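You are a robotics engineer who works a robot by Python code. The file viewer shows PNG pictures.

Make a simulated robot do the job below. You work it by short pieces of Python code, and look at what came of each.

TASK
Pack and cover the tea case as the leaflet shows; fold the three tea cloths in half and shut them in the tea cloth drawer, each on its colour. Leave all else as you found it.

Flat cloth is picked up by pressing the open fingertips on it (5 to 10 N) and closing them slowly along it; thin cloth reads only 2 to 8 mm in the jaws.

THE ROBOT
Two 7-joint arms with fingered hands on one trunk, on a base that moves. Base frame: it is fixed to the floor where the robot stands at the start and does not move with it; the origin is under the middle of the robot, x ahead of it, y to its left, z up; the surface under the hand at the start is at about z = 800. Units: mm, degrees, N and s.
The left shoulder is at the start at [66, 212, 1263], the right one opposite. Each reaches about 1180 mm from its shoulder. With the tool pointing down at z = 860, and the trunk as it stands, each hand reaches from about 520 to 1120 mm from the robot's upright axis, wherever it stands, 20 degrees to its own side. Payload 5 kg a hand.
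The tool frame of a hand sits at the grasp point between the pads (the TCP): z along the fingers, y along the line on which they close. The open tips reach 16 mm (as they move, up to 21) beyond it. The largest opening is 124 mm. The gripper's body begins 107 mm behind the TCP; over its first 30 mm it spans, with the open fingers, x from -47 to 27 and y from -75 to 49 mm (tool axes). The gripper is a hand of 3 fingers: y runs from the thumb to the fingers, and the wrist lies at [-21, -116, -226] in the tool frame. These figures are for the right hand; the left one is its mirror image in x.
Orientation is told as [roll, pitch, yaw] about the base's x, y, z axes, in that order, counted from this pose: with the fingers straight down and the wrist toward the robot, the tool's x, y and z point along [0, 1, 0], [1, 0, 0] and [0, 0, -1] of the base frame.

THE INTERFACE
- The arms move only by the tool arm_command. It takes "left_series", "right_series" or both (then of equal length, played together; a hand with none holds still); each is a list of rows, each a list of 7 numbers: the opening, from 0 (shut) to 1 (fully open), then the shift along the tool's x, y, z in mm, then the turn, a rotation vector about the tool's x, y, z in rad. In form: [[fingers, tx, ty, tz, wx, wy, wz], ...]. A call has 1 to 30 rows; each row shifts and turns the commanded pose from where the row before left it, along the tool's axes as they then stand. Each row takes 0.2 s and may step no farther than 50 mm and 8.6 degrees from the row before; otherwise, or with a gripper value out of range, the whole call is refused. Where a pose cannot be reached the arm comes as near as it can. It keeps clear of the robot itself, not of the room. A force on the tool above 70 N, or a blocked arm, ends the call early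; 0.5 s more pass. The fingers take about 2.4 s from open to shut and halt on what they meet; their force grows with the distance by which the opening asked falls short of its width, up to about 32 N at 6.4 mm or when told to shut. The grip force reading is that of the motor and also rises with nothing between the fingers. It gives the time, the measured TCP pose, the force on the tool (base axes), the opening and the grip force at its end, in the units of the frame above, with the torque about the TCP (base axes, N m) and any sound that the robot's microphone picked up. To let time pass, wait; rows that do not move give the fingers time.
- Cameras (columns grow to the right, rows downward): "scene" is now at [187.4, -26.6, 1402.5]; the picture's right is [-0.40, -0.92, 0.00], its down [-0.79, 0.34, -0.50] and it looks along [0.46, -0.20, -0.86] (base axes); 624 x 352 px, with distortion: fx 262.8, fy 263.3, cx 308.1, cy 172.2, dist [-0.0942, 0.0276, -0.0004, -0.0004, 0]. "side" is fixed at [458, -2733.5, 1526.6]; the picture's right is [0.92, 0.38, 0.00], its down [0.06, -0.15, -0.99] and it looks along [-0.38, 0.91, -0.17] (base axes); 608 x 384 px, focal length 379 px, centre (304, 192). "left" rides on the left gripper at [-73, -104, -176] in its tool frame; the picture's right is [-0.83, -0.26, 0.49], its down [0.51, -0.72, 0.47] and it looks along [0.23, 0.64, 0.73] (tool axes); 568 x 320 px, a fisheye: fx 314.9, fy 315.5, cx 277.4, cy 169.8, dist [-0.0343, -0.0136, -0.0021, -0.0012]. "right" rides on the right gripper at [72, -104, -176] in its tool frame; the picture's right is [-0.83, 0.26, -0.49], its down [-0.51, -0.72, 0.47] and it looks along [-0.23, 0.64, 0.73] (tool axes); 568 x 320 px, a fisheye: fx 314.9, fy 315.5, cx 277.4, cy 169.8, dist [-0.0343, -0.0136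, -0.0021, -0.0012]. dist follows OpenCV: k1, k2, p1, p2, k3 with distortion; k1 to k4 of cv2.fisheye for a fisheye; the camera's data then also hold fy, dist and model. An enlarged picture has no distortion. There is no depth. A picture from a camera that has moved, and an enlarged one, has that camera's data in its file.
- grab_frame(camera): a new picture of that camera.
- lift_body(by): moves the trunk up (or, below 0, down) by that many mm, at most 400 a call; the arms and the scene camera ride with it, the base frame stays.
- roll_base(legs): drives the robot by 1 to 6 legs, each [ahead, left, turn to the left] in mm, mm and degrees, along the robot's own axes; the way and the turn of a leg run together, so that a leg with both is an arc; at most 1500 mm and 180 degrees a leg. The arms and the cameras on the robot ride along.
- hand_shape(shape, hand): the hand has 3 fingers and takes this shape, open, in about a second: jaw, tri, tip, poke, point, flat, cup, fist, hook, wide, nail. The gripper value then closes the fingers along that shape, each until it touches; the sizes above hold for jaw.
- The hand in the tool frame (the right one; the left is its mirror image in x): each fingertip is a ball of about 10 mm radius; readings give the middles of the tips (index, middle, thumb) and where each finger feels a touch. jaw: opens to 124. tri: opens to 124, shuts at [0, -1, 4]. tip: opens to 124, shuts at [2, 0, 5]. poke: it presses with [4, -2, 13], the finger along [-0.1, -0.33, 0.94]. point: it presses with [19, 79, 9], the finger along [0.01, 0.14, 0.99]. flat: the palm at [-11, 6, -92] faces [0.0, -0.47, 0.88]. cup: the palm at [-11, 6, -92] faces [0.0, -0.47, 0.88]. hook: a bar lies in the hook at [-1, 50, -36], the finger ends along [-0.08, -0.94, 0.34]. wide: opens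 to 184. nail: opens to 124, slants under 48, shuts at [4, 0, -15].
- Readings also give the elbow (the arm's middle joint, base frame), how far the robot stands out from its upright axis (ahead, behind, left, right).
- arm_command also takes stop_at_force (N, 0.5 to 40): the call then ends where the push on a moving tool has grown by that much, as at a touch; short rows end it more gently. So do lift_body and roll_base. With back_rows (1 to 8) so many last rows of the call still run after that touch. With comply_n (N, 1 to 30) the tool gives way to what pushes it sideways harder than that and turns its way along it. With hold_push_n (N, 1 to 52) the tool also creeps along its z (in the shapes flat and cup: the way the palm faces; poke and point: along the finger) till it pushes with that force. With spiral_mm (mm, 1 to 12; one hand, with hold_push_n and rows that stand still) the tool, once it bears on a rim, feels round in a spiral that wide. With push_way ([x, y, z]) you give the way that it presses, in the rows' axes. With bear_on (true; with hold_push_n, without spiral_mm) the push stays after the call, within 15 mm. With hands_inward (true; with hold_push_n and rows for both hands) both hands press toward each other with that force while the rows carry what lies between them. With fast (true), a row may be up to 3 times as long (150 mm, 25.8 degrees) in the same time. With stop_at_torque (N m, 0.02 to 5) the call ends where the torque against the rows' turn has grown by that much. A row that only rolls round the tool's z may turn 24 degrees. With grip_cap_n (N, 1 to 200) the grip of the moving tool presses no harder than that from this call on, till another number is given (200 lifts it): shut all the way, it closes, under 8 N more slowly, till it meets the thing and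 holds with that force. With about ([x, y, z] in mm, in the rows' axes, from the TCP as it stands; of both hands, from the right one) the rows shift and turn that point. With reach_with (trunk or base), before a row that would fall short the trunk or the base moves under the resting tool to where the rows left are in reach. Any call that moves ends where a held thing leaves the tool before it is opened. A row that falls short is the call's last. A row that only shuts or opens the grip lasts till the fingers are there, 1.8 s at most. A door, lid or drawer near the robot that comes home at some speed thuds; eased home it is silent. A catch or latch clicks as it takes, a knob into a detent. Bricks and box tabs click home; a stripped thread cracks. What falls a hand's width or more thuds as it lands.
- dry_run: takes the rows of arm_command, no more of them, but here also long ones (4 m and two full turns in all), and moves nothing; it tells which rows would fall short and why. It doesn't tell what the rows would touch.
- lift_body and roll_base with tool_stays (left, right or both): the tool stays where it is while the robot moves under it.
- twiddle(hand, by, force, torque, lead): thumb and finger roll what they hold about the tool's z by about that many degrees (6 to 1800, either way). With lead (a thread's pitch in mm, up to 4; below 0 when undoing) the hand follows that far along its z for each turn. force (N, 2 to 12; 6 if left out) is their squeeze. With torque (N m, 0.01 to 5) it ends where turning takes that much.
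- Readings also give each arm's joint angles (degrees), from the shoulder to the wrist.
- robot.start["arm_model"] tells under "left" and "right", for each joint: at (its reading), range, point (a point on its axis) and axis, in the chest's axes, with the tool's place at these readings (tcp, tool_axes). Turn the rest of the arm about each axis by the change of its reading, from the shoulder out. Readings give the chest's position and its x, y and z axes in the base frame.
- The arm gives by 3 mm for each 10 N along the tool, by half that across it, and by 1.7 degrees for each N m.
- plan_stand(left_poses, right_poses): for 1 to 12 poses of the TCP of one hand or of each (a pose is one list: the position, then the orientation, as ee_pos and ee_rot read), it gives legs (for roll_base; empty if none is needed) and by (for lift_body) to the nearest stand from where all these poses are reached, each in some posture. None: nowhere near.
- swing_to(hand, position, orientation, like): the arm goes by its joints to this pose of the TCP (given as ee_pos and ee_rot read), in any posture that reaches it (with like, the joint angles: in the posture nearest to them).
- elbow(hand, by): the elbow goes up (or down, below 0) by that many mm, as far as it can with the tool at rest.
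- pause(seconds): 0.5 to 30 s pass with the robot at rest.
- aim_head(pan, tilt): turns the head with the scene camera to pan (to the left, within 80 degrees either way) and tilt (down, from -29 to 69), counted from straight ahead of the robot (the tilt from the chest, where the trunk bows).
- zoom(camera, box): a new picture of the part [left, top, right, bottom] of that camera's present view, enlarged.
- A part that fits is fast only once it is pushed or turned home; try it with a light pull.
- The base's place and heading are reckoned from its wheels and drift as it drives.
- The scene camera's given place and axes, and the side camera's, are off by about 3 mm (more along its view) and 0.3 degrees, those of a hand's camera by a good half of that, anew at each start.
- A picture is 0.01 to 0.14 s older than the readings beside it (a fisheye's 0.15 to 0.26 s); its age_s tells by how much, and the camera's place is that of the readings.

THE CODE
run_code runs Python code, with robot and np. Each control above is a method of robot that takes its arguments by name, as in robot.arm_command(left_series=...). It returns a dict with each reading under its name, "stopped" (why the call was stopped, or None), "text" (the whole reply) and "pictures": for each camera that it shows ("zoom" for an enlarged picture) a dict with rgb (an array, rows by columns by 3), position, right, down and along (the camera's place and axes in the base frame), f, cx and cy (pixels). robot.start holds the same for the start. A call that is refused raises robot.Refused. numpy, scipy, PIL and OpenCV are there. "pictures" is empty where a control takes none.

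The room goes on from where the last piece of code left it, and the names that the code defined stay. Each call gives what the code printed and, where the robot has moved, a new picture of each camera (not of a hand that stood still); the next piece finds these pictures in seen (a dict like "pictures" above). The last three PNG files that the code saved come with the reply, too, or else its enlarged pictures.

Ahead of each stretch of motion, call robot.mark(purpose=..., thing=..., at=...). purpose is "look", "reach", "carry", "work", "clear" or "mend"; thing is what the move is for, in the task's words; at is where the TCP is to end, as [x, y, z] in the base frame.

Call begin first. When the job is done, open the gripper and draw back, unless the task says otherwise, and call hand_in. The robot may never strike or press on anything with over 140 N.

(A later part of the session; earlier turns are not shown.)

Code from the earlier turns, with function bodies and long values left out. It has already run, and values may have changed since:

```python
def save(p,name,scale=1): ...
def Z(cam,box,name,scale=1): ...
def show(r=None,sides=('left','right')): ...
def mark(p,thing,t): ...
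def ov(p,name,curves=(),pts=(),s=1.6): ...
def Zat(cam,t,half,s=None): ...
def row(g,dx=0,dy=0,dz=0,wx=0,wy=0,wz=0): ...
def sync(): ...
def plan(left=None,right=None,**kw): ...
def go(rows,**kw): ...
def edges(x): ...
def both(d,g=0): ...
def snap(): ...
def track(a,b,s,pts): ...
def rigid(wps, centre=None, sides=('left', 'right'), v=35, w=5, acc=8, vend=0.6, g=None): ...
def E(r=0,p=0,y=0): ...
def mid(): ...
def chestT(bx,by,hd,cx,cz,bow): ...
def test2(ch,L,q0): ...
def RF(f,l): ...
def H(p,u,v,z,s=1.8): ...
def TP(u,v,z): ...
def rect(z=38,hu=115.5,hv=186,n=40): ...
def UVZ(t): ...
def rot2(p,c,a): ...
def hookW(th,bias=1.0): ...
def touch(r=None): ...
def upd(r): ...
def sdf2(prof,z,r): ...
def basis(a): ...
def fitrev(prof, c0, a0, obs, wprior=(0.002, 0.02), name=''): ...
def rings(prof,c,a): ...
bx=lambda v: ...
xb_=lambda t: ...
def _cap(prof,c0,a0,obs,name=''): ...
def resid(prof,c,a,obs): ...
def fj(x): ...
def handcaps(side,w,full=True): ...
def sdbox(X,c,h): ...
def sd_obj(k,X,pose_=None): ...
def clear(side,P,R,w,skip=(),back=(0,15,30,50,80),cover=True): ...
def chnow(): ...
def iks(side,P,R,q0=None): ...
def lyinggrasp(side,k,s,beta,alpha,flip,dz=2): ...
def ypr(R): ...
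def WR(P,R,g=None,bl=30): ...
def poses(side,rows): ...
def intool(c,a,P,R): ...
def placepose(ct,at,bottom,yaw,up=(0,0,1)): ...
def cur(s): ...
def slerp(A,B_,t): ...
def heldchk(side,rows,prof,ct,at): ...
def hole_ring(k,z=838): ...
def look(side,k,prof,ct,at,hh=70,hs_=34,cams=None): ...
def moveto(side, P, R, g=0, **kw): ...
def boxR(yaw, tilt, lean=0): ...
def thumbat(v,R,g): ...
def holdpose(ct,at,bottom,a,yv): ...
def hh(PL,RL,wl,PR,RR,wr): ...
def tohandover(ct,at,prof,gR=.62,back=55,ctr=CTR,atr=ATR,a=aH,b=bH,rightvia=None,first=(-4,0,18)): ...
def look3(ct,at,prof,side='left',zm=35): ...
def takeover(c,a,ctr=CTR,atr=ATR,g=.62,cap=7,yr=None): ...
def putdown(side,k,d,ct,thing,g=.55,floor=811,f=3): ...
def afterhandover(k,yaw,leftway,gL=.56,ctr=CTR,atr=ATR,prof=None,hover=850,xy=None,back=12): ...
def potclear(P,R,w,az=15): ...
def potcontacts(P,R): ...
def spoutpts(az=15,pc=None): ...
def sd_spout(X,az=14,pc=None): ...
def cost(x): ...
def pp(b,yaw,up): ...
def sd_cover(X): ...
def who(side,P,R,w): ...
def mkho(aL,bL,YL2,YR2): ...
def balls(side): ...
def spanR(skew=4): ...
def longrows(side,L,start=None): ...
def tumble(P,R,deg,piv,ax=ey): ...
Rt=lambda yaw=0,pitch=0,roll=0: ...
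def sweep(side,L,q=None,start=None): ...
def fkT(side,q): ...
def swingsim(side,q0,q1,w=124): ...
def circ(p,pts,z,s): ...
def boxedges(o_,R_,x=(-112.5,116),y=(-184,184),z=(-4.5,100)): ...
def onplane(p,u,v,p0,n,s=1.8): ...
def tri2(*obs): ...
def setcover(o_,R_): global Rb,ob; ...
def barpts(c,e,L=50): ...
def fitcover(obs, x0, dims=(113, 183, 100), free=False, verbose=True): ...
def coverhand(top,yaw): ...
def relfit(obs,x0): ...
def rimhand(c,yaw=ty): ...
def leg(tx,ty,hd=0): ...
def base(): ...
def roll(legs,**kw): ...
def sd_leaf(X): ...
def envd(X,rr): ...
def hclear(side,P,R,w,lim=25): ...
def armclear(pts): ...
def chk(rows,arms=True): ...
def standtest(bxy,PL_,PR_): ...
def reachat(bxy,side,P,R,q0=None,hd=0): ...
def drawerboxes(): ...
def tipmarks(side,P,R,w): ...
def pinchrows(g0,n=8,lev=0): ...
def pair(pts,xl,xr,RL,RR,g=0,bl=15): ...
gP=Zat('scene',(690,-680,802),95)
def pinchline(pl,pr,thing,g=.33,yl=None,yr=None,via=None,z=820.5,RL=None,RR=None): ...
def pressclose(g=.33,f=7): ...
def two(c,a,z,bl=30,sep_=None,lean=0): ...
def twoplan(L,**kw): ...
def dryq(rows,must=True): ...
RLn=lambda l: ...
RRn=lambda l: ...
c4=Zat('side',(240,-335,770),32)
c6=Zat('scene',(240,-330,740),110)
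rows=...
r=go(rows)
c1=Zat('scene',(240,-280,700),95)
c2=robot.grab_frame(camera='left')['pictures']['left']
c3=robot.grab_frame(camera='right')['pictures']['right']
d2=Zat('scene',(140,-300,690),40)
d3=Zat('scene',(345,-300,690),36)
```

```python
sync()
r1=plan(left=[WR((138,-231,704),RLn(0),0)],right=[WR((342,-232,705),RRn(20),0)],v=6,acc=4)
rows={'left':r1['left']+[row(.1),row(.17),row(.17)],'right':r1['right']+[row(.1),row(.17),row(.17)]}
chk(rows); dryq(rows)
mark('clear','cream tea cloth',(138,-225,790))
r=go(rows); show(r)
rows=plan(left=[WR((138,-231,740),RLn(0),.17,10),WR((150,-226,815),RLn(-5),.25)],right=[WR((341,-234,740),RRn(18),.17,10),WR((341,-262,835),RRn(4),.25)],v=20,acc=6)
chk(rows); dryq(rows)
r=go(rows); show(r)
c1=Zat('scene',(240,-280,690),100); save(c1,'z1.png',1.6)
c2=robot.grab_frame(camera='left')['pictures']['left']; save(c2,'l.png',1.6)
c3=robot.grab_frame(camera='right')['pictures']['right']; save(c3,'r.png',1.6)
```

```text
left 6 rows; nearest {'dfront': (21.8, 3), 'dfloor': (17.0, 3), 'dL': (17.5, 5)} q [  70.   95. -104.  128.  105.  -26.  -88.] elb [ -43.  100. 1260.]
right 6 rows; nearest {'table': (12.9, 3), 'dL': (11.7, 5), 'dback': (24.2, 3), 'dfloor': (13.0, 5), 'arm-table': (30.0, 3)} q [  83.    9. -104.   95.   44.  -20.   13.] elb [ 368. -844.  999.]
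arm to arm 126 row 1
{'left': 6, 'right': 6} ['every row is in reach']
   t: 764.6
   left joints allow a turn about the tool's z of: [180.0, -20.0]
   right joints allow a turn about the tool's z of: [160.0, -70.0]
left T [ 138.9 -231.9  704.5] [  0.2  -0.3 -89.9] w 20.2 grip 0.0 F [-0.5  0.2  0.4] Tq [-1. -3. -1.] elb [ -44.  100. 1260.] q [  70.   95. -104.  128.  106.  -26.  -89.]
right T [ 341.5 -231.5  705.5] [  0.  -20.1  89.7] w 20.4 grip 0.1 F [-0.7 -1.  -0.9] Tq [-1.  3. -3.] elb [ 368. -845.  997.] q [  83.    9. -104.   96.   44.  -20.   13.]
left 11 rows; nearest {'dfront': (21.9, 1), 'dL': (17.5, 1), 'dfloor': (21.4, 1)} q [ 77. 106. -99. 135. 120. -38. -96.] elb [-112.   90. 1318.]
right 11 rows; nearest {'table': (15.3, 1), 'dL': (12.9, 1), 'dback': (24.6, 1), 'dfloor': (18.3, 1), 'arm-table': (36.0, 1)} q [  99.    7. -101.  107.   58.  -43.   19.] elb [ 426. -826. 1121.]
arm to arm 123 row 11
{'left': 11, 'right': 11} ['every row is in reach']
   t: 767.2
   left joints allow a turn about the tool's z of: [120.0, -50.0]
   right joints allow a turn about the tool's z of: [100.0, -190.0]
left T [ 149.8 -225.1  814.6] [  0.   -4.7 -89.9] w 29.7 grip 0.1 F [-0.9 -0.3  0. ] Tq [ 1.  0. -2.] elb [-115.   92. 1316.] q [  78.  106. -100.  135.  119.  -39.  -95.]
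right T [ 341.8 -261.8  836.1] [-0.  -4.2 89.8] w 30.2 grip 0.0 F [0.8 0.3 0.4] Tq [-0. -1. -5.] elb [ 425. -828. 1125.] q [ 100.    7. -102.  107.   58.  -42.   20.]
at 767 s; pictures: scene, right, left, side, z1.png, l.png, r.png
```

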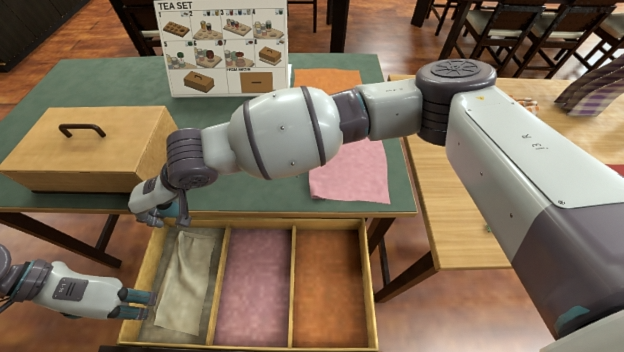

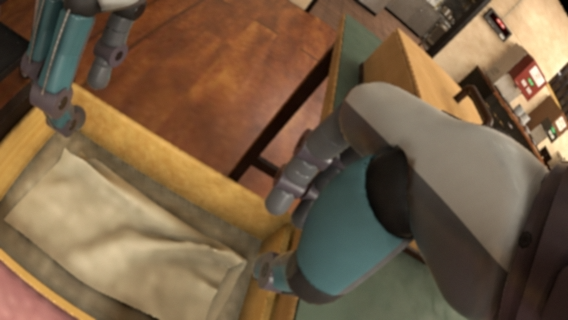

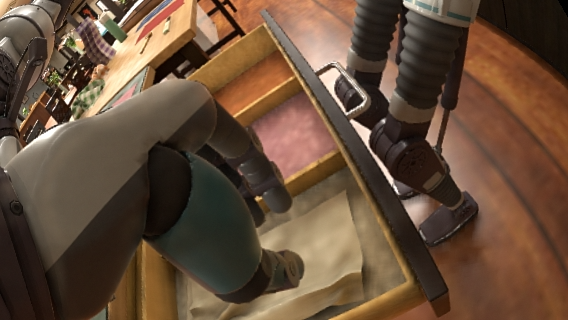

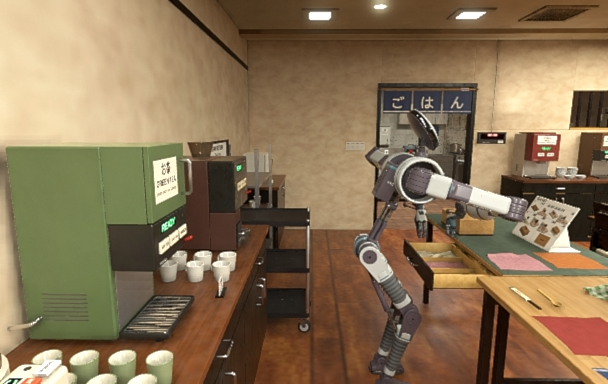

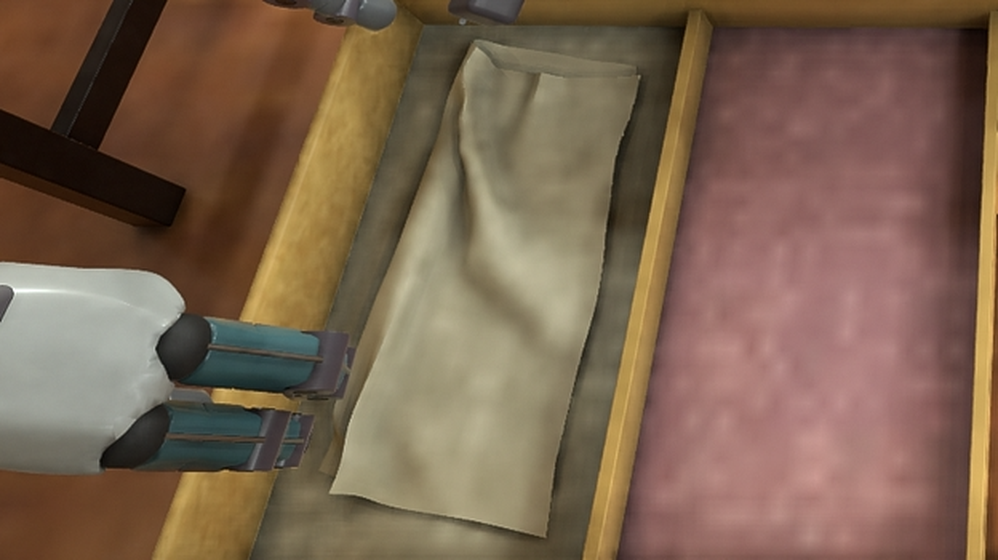

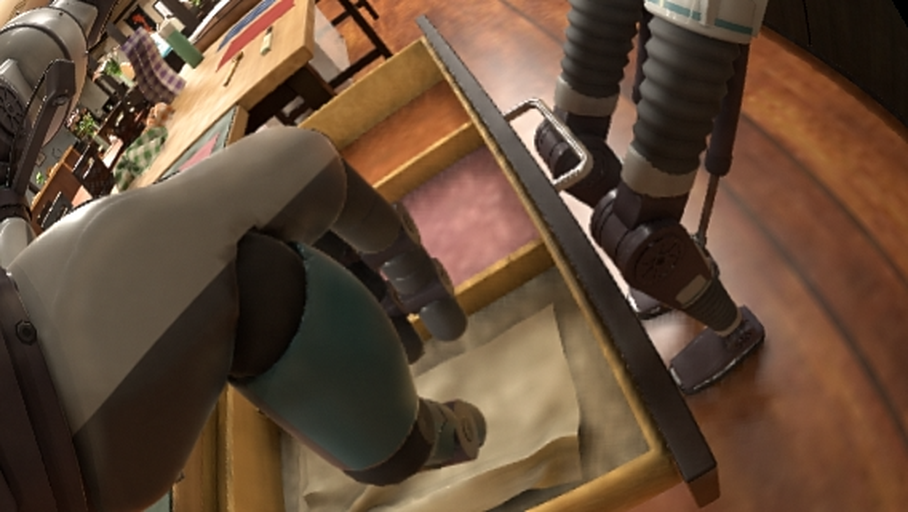

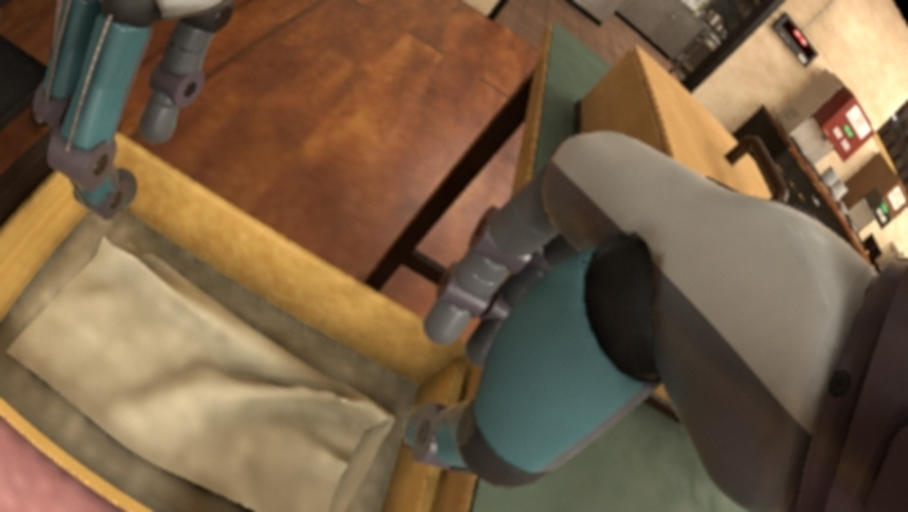

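```python
for u,v in [(547,536),(330,492),(320,470),(385,300),(460,80),(477,42),(638,68),(600,280)]:
    print(H(c1,u,v,686,1.6).round())
d1=Z('left',[180,180,380,320],'z1.png',1.4)
d2=Z('right',[0,130,270,320],'z2.png',1.4)
d3=Zat('side',(240,-280,700),24); save(d3,'z3.png',1.6)
```

```text
[ 111. -326.  686.]
[ 130. -208.  686.]
[ 140. -199.  686.]
[ 223. -206.  686.]
[ 351. -212.  686.]
[ 376. -216.  686.]
[ 359. -323.  686.]
[ 234. -326.  686.]
at 767 s; pictures: z1.png, z2.png, z3.png
```

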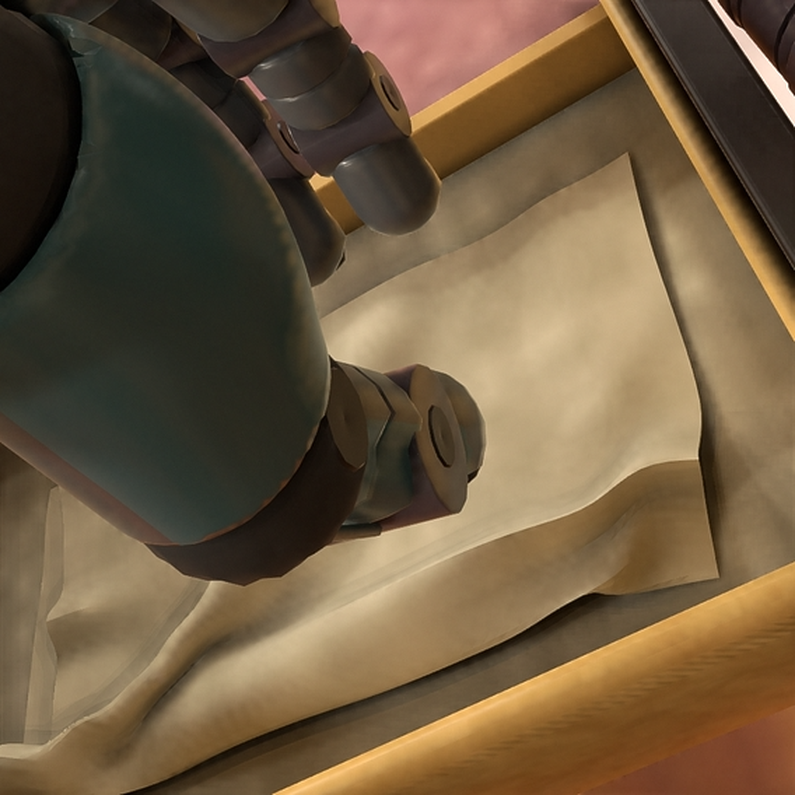

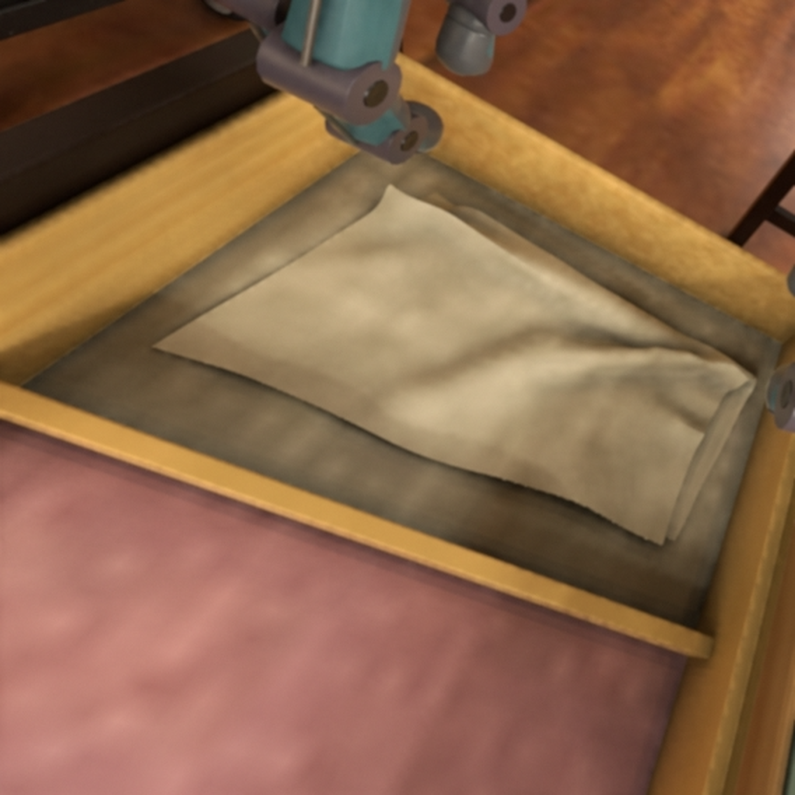

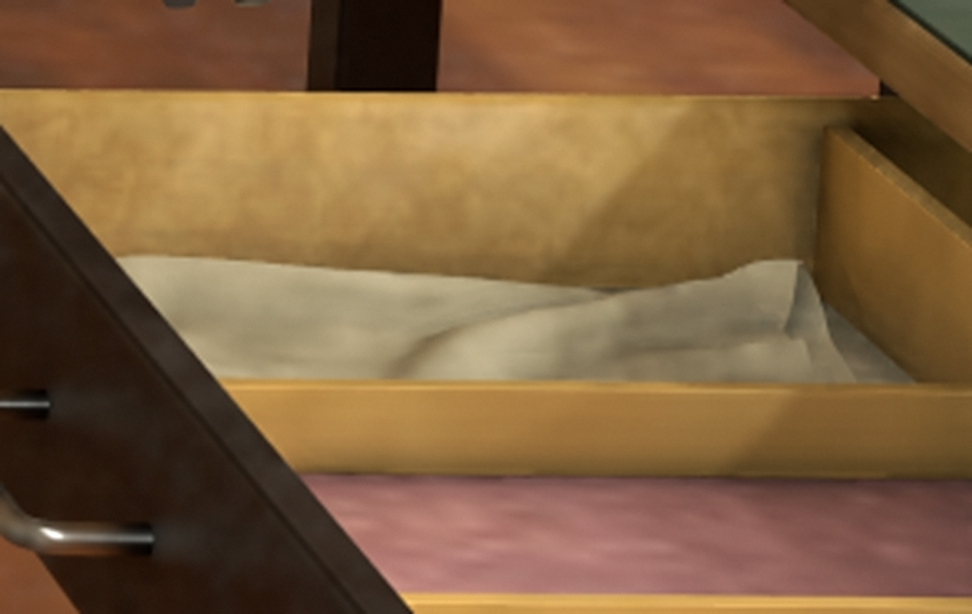

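```python
print('near ridge',tri2((d2,390,185,1.4),(d1,699,461,1.4),(c1,330,492,1.6)))
print('near corner',tri2((d2,153,347,1.4),(d1,628,152,1.4),(c1,547,536,1.6)))
print('far ridge',tri2((d2,750,378,1.4),(c1,477,42,1.6)),tri2((d2,750,378,1.4),(c1,477,42,1.6),(d3,803,262,1.6)))
print('far corner',tri2((d2,663,544,1.4),(c1,638,74,1.6)))
print('near bottom of fold',H(d1,719,578,679,1.4).round(),H(d1,592,594,682,1.4).round(),H(d1,300,725,682,1.4).round(),H(d1,140,790,682,1.4).round())
```

```text
near ridge (array([ 126.1, -217. ,  702.5]), np.float64(3.8946838405219157))
near corner (array([ 108.1, -325.5,  683.2]), np.float64(4.006329451796839))
far ridge (array([ 341.7, -261. ,  776. ]), np.float64(1.409580952283063)) (array([ 372.2, -218.7,  693.3]), np.float64(4.25800180151411))
far corner (array([ 355.2, -322.5,  684.3]), np.float64(0.744984120655758))
near bottom of fold [ 134. -198.  679.] [ 167. -206.  682.] [ 263. -207.  682.] [ 323. -209.  682.]
at 767 s; pictures: none, as the robot has not moved
```

```python
print(base())
lg=leg(-255,-668,0); print(lg)
mark('reach','pink tea cloth',(430,-679,850))
r=roll([lg]); show(r); print(base()); sync()
ps=robot.grab_frame(camera='scene')['pictures']['scene']; save(ps,'s.png',1.8)
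```

```text
(array([ -95.6, -589.3]), -0.04)
[-159.388719183278, -78.79306275970305, 0.03999999999999915]
base [-254.5 -668.8] 0.26 [608.0, 260.0, 762.0, 311.0]
   t: 769.4
left T [  -7.3 -303.8  815.3] [  0.   -5.1 -89.9] w 30.4 grip 0.1 F [ 0.8  0.3 -0.3] Tq [ 0. -2.  4.] elb [-272.   12. 1314.] q [  78.  106. -100.  135.  119.  -39.  -95.]
right T [ 184.2 -338.3  835.5] [ 0.2 -4.1 90.1] w 30.2 grip 0.0 F [0.3 0.4 0.8] Tq [-2. -0.  1.] elb [ 271. -903. 1124.] q [ 100.    7. -102.  107.   58.  -42.   20.]
(array([-254.5, -668.8]), 0.26)
at 769 s; pictures: scene, right, left, side, s.png
```

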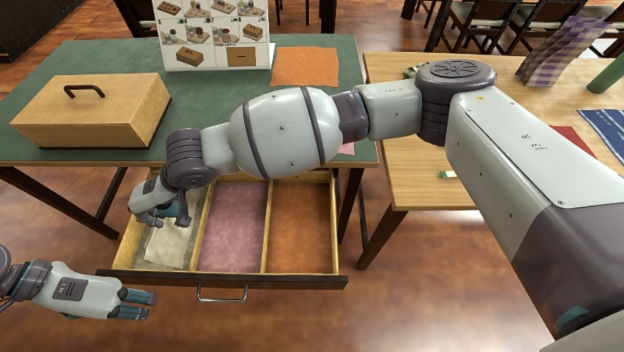

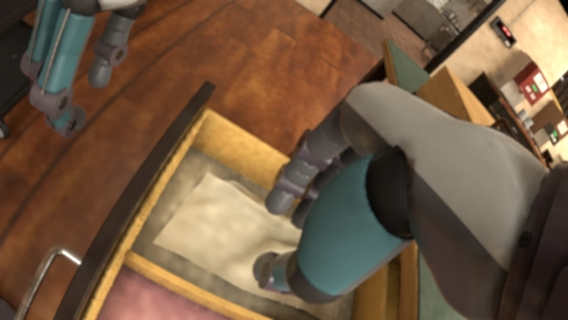

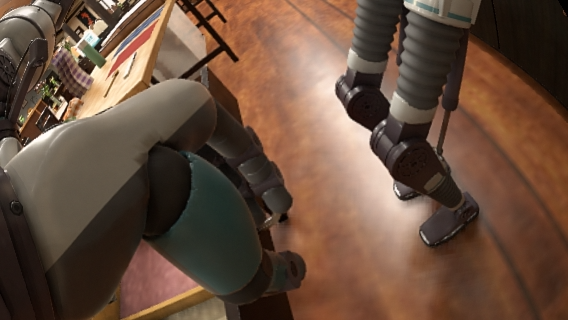

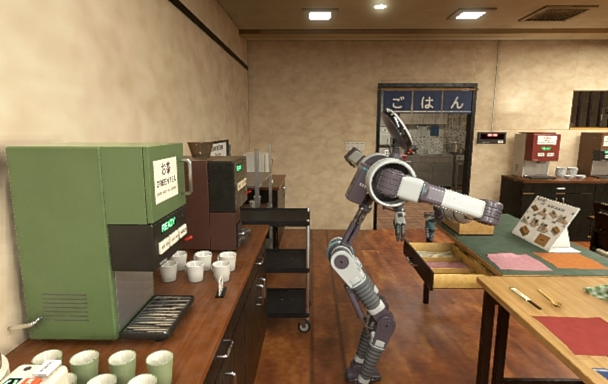

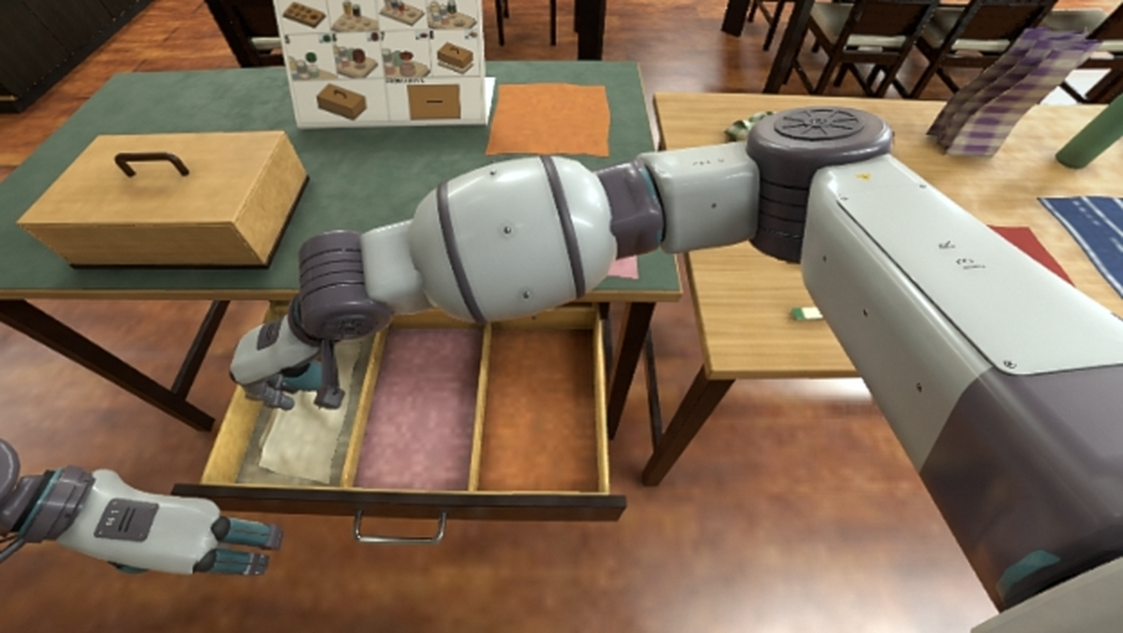

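```python
e1=Zat('scene',(850,-655,801),55); save(e1,'z1.png',1.6)
e2=Zat('scene',(240,-550,700),110); save(e2,'z2.png',1.6)
```

```text
at 769 s; pictures: z1.png, z2.png
```

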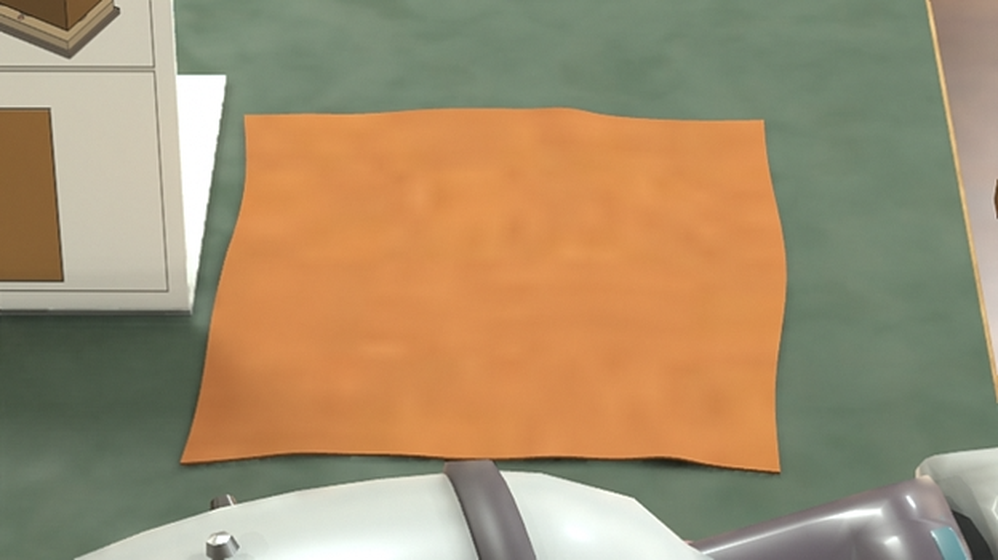

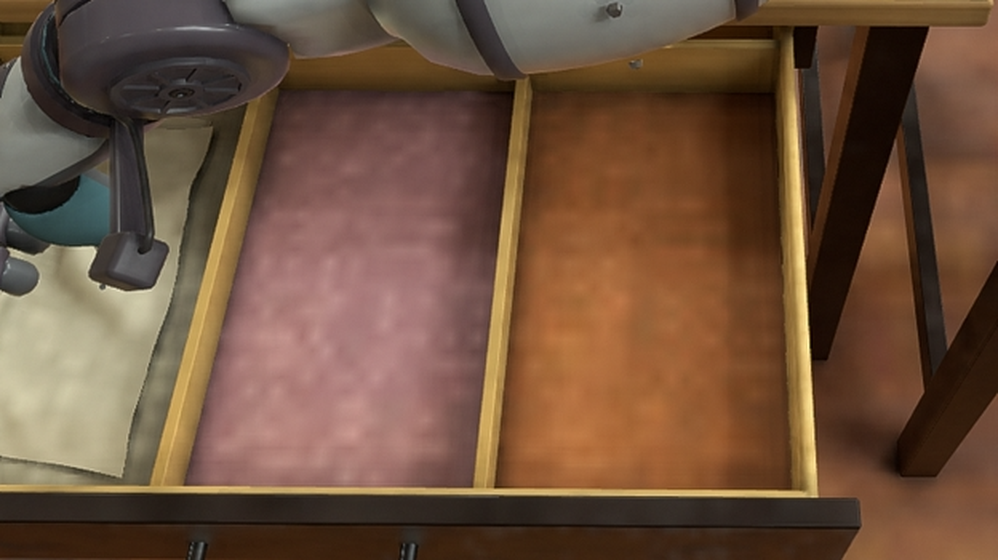

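```python
for n,(u,v) in dict(NL=(181,462),NR=(779,471),FR=(764,120),FL=(245,115)).items(): print(n,H(e1,u,v,802,1.6).round(1))
print('cream corners',H(e2,122,477,683,1.6).round(1),H(e2,212,127,684,1.6).round(1))
print('div1 top',H(e2,156,484,705,1.6).round(1),H(e2,255,95,705,1.6).round(1),'div2',H(e2,480,484,705,1.6).round(1),H(e2,520,80,705,1.6).round(1))
print('floor back',H(e2,280,91,678,1.6).round(1),H(e2,532,94,678,1.6).round(1),H(e2,774,94,678,1.6).round(1),'wall',H(e2,808,490,746,1.6).round(1),H(e2,785,42,746,1.6).round(1),'face',H(e2,858,498,761,1.6).round(1))
print('table edge',H(e2,900,6,800,1.6).round(1),H(e2,992,4,800,1.6).round(1))
for n,(u,v) in dict(NL=(232,233),NR=(598,239)).items(): print('old',n,H(gP,u,v,802,1.5).round(1))
for n,(u,v) in dict(FL=(285,290),FR=(665,293)).items(): print('old pink',n,H(gP,u,v,802,1.5).round(1))
```

```text
NL [ 724.2 -524.4  802. ]
NR [ 719.7 -772.2  802. ]
FR [ 979.5 -780.6  802. ]
FL [ 982.4 -532.3  802. ]
cream corners [ 111.7 -324.7  683. ] [ 356.4 -322.   684. ]
div1 top [ 102.7 -356.3  705. ] [ 371.  -356.7  705. ] div2 [ 103.7 -547.   705. ] [ 384.8 -546.5  705. ]
floor back [ 391.1 -362.7  678. ] [ 389.4 -551.9  678. ] [ 390.4 -733.1  678. ] wall [  92.  -735.7  746. ] [ 391.3 -736.3  746. ] face [  84.7 -760.8  761. ]
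table edge [ 383.6 -807.5  800. ] [ 385.5 -868.1  800. ]
old NL [ 723.5 -526.9  802. ]
old NR [ 718.4 -774.9  802. ]
old pink FL [ 671.  -563.9  802. ]
old pink FR [ 668.9 -812.7  802. ]
at 769 s; pictures: none, as the robot has not moved
```

```python
sync()
RL=Rt(-92); RR=Rt(88)
rows=plan(left=[WR((140,-330,850),Rt(-90),.33,60),WR((340,-540,885),Rt(-91),.33,60),WR((432,-683,868),RL,.33)],
          right=[WR((330,-440,870),Rt(90),.33,60),WR((560,-620,890),Rt(89),.33,60),WR((641,-691,868),RR,.33)],v=36,acc=12)
chk(rows); dryq(rows)
mark('reach','pink tea cloth',(432,-683,820))
r=go(rows); show(r)
c1=Zat('scene',(540,-680,801),75); save(c1,'z1.png',1.6)
c2=robot.grab_frame(camera='left')['pictures']['left']; save(c2,'l.png',1.6)
c3=robot.grab_frame(camera='right')['pictures']['right']; save(c3,'r.png',1.6)
```

```text
left 21 rows; nearest {} q [ 97.  35. -85.  95.  98. -56. -41.] elb [ 202. -208. 1135.]
right 21 rows; nearest {} q [102.  19. -84.  50. 113. -65. -67.] elb [  265. -1002.  1156.]
arm to arm 97 row 7
{'left': 21, 'right': 21} ['every row is in reach']
   t: 774.0
   left joints allow a turn about the tool's z of: [120.0, -190.0]
   right joints allow a turn about the tool's z of: [200.0, -30.0]
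left T [ 431.6 -682.2  869.4] [ -0.1   0.  -91.8] w 40.3 grip 0.1 F [-0.5 -0.1  0.2] Tq [-7.  1.  1.] elb [ 202. -210. 1132.] q [ 96.  35. -83.  95.  97. -57. -41.]
right T [ 639.7 -693.5  869.1] [ 0.  -0.1 88. ] w 41.1 grip 0.0 F [-0.1  0.   0.2] Tq [-1.  3.  0.] elb [  263. -1006.  1162.] q [102.  20. -86.  50. 115. -64. -67.]
at 774 s; pictures: scene, right, left, side, z1.png, l.png, r.png
```

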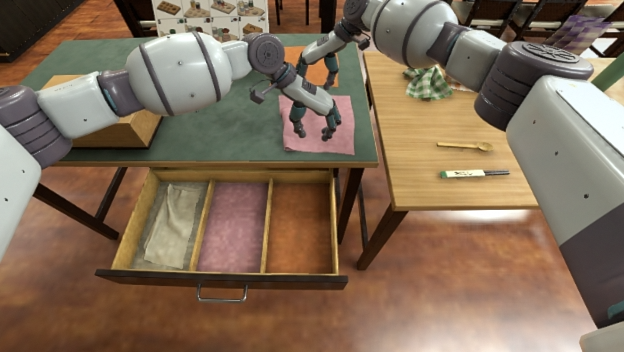

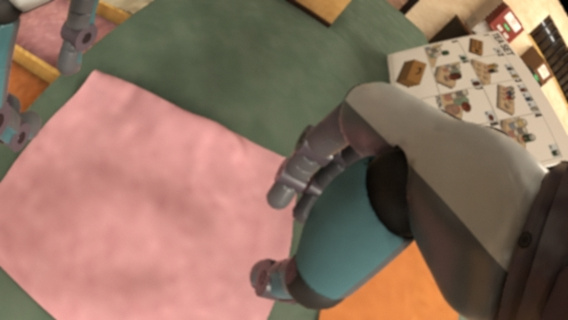

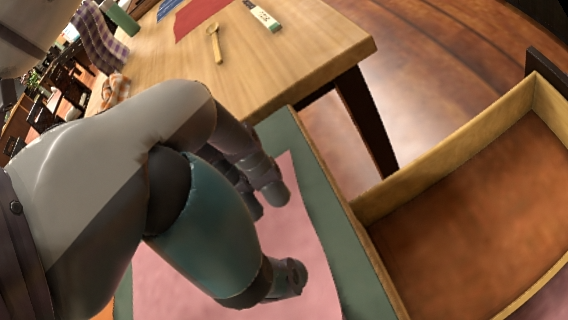

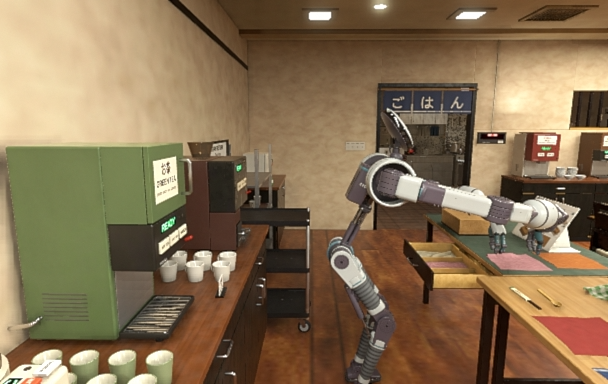

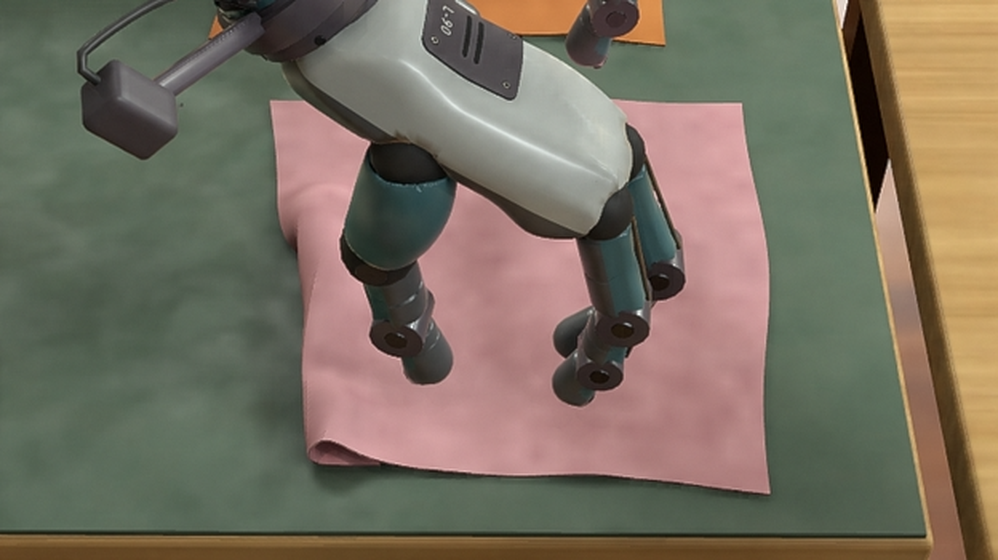

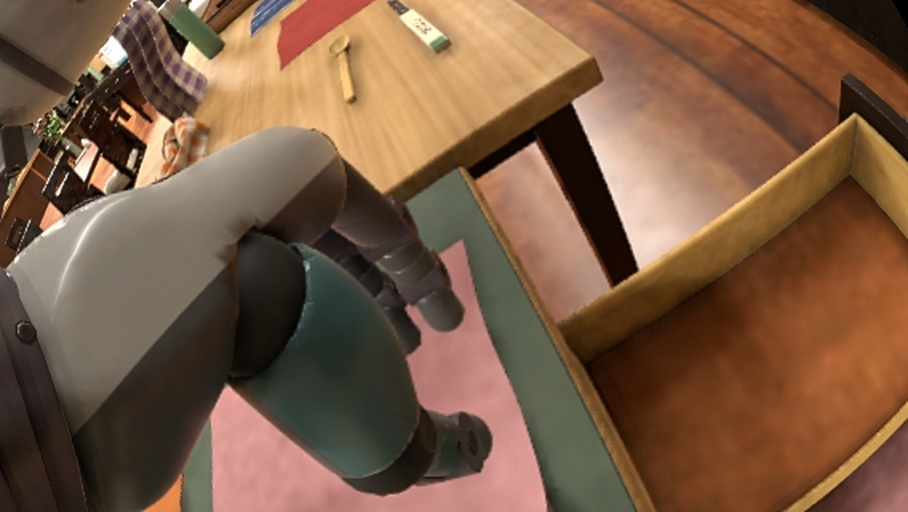

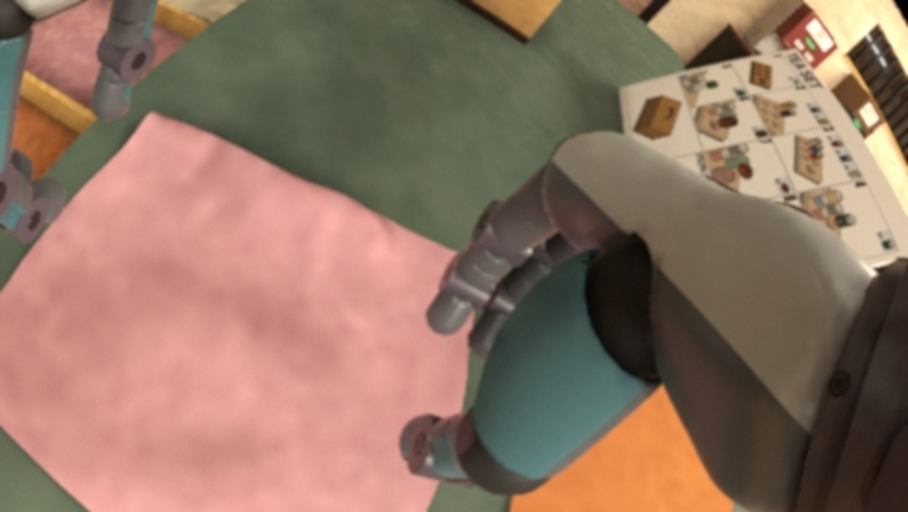

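```python
for n,(u,v,z) in dict(NR=(770,493,802),Rm=(768,290,802),FR=(741,103,802),FL=(270,101,802),Fm=(615,100,802),Nm=(530,476,802),N2=(440,471,802),tuckend=(381,465,801),roll=(308,452,808),L2=(302,330,806)).items(): print(n,H(c1,u,v,z,1.6).round(1))
print('left cam NR',H(c2,463,240,802,1.6).round(1),'near',H(c2,505,360,802,1.6).round(1),H(c2,540,470,802,1.6).round(1))
print('right cam far edge',H(c3,470,390,802,1.6).round(1),H(c3,436,490,802,1.6).round(1),'right edge',H(c3,40,465,802,1.6).round(1))
pl=np.array([440,-684]); pr=np.array([645,-692])
ov(c1,'z1.png',[tipmarks('left',np.array([*pl,820.]),RL,41),tipmarks('right',np.array([*pr,820.]),RR,41)])
ov(c2,'l.png',[tipmarks('left',np.array([*pl,820.]),RL,41),tipmarks('right',np.array([*pr,820.]),RR,41)])
ov(c3,'r.png',[tipmarks('left',np.array([*pl,820.]),RL,41),tipmarks('right',np.array([*pr,820.]),RR,41)])
```

```text
NR [ 411.7 -800.8  802. ]
Rm [ 535.8 -811.6  802. ]
FR [ 672. -810.  802.]
FL [ 672.4 -561.1  802. ]
Fm [ 674.1 -743.6  802. ]
Nm [ 420.8 -694.6  802. ]
N2 [ 423.4 -654.3  802. ]
tuckend [ 427.5 -627.8  801. ]
roll [ 429.2 -595.4  808. ]
L2 [ 504.8 -588.1  806. ]
left cam NR [ 409.6 -805.3  802. ] near [ 416.8 -710.6  802. ] [ 422.9 -643.9  802. ]
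right cam far edge [ 685.4 -655.   802. ] [ 680.  -721.8  802. ] right edge [ 489.6 -804.7  802. ]
at 774 s; pictures: z1.png, l.png, r.png
```

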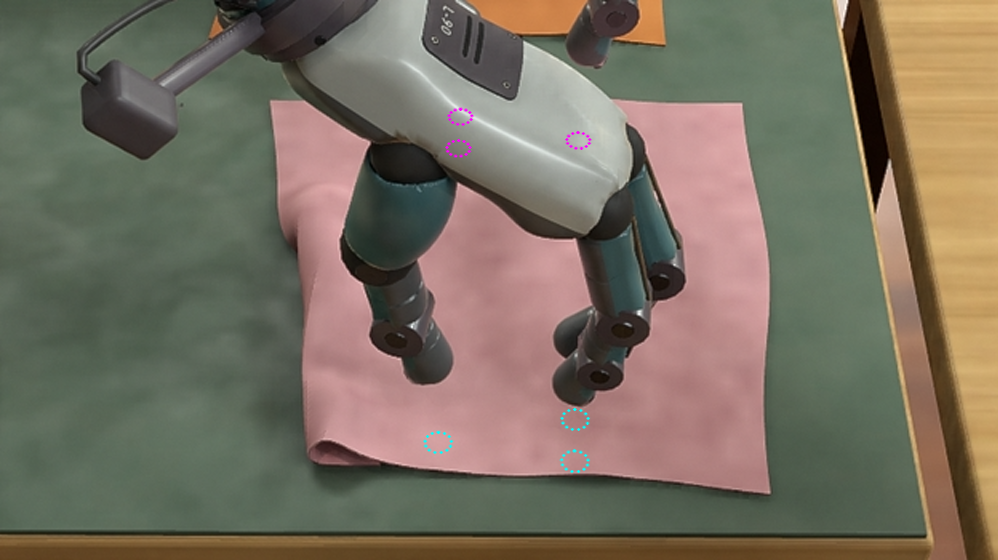

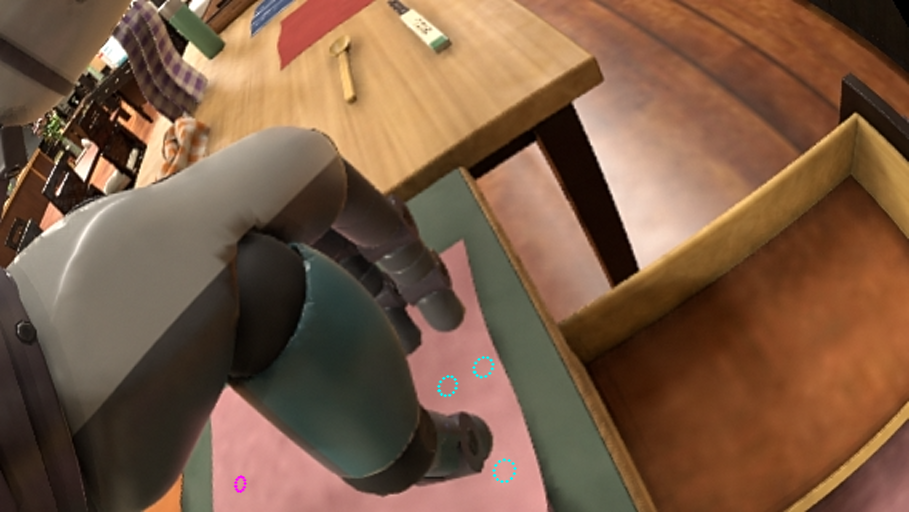

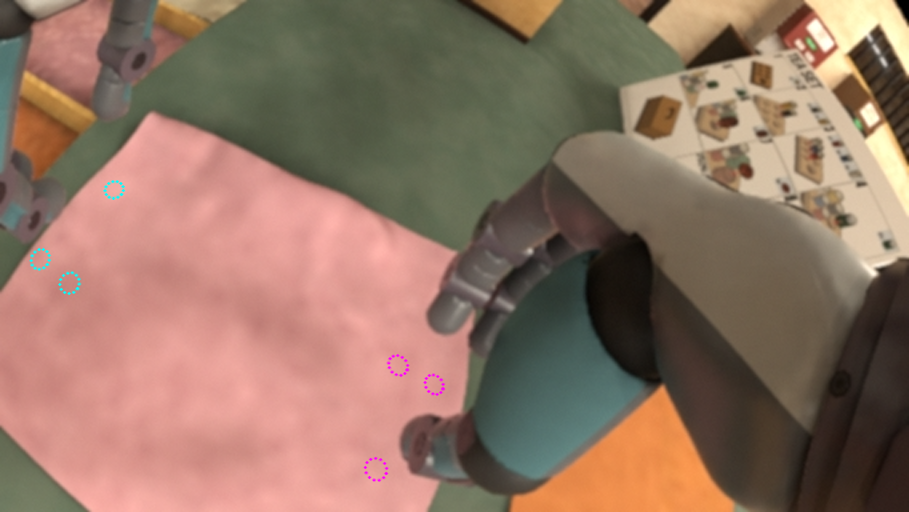

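```python
pl=np.array([445,-685]); pr=np.array([652,-692])
pinchline(pl,pr,'pink tea cloth',RL=RL,RR=RR)
pressclose()
c1=Zat('scene',(540,-680,801),75); save(c1,'z1.png',1.6)
c2=robot.grab_frame(camera='left')['pictures']['left']; save(c2,'l.png',1.6)
c3=robot.grab_frame(camera='right')['pictures']['right']; save(c3,'r.png',1.6)
```

```text
left 7 rows; nearest {'table': (5.5, 7)} q [ 93.  33. -84.  90.  97. -55. -45.] elb [ 200. -224. 1107.]
right 7 rows; nearest {'table': (5.5, 7)} q [100.  15. -85.  41. 116. -64. -74.] elb [ 266. -968. 1137.]
arm to arm 111 row 5
{'left': 7, 'right': 7} ['every row is in reach']
   t: 775.8
   left joints allow a turn about the tool's z of: [110.0, -190.0]
   right joints allow a turn about the tool's z of: [170.0, -10.0]
left T [ 442.9 -685.   820.5] [  0.   -0.1 -91.8] w 40.3 grip 0.1 F [-0.2  0.6 -0.4] Tq [-4. -5. -1.] elb [ 200. -223. 1109.] q [ 93.  33. -84.  90.  97. -54. -45.]
right T [ 651.3 -691.9  822.2] [ 0.  -0.1 88. ] w 41.1 grip 0.0 F [ 0.5 -0.3  0.8] Tq [-2. -1.  0.] elb [ 264. -971. 1134.] q [ 99.  16. -84.  42. 115. -64. -73.]
   t: 776.8
   left joints allow a turn about the tool's z of: [110.0, -180.0]
   right joints allow a turn about the tool's z of: [160.0, -10.0]
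left T [ 443.8 -684.9  816.3] [  0.1  -0.2 -91.7] w 40.6 grip 0.1 F [0.3 0.2 6.4] Tq [-15.   4.   2.] elb [ 201. -226. 1103.] q [ 93.  33. -84.  90.  97. -54. -45.]
right T [ 650.2 -692.2  816.1] [-0.2 -0.3 87.9] w 41.4 grip 0.1 F [ 1.6 -0.2  8.3] Tq [ 8. -4. -7.] elb [ 263. -969. 1128.] q [ 99.  15. -84.  41. 114. -64. -73.]
STOPPED stopped in row 2 (right hand): the held thing left the tool; the commanded pose is now the measured one
   t: 778.5
   left joints allow a turn about the tool's z of: [110.0, -180.0]
   right joints allow a turn about the tool's z of: [170.0, -10.0]
   stopped in row 2 (right hand): the held thing left the tool; the commanded pose is now the measured one
left T [ 444.6 -685.3  816.9] [  0.1  -0.1 -91.8] w 18.2 grip 3.5 F [-0.1  0.7  5. ] Tq [-0.  2.  4.] elb [ 201. -226. 1102.] q [ 93.  33. -84.  90.  97. -54. -45.]
right T [ 651.5 -692.6  816.2] [-0.1 -0.2 87.9] w 36.5 grip 0.1 F [ 0.  -0.7  4.6] Tq [7. 1. 2.] elb [ 263. -969. 1128.] q [ 99.  15. -84.  41. 114. -64. -73.]
[[-9.1, 14.8, 4.1], [15.7, 19.1, 4.2], [-0.5, -15.1, 2.1]] [[7.6, 29.7, 5.5], [-15.6, 28.7, 4.7], [-0.3, -32.8, 4.7]]
at 779 s; pictures: scene, right, left, side, z1.png, l.png, r.png
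```

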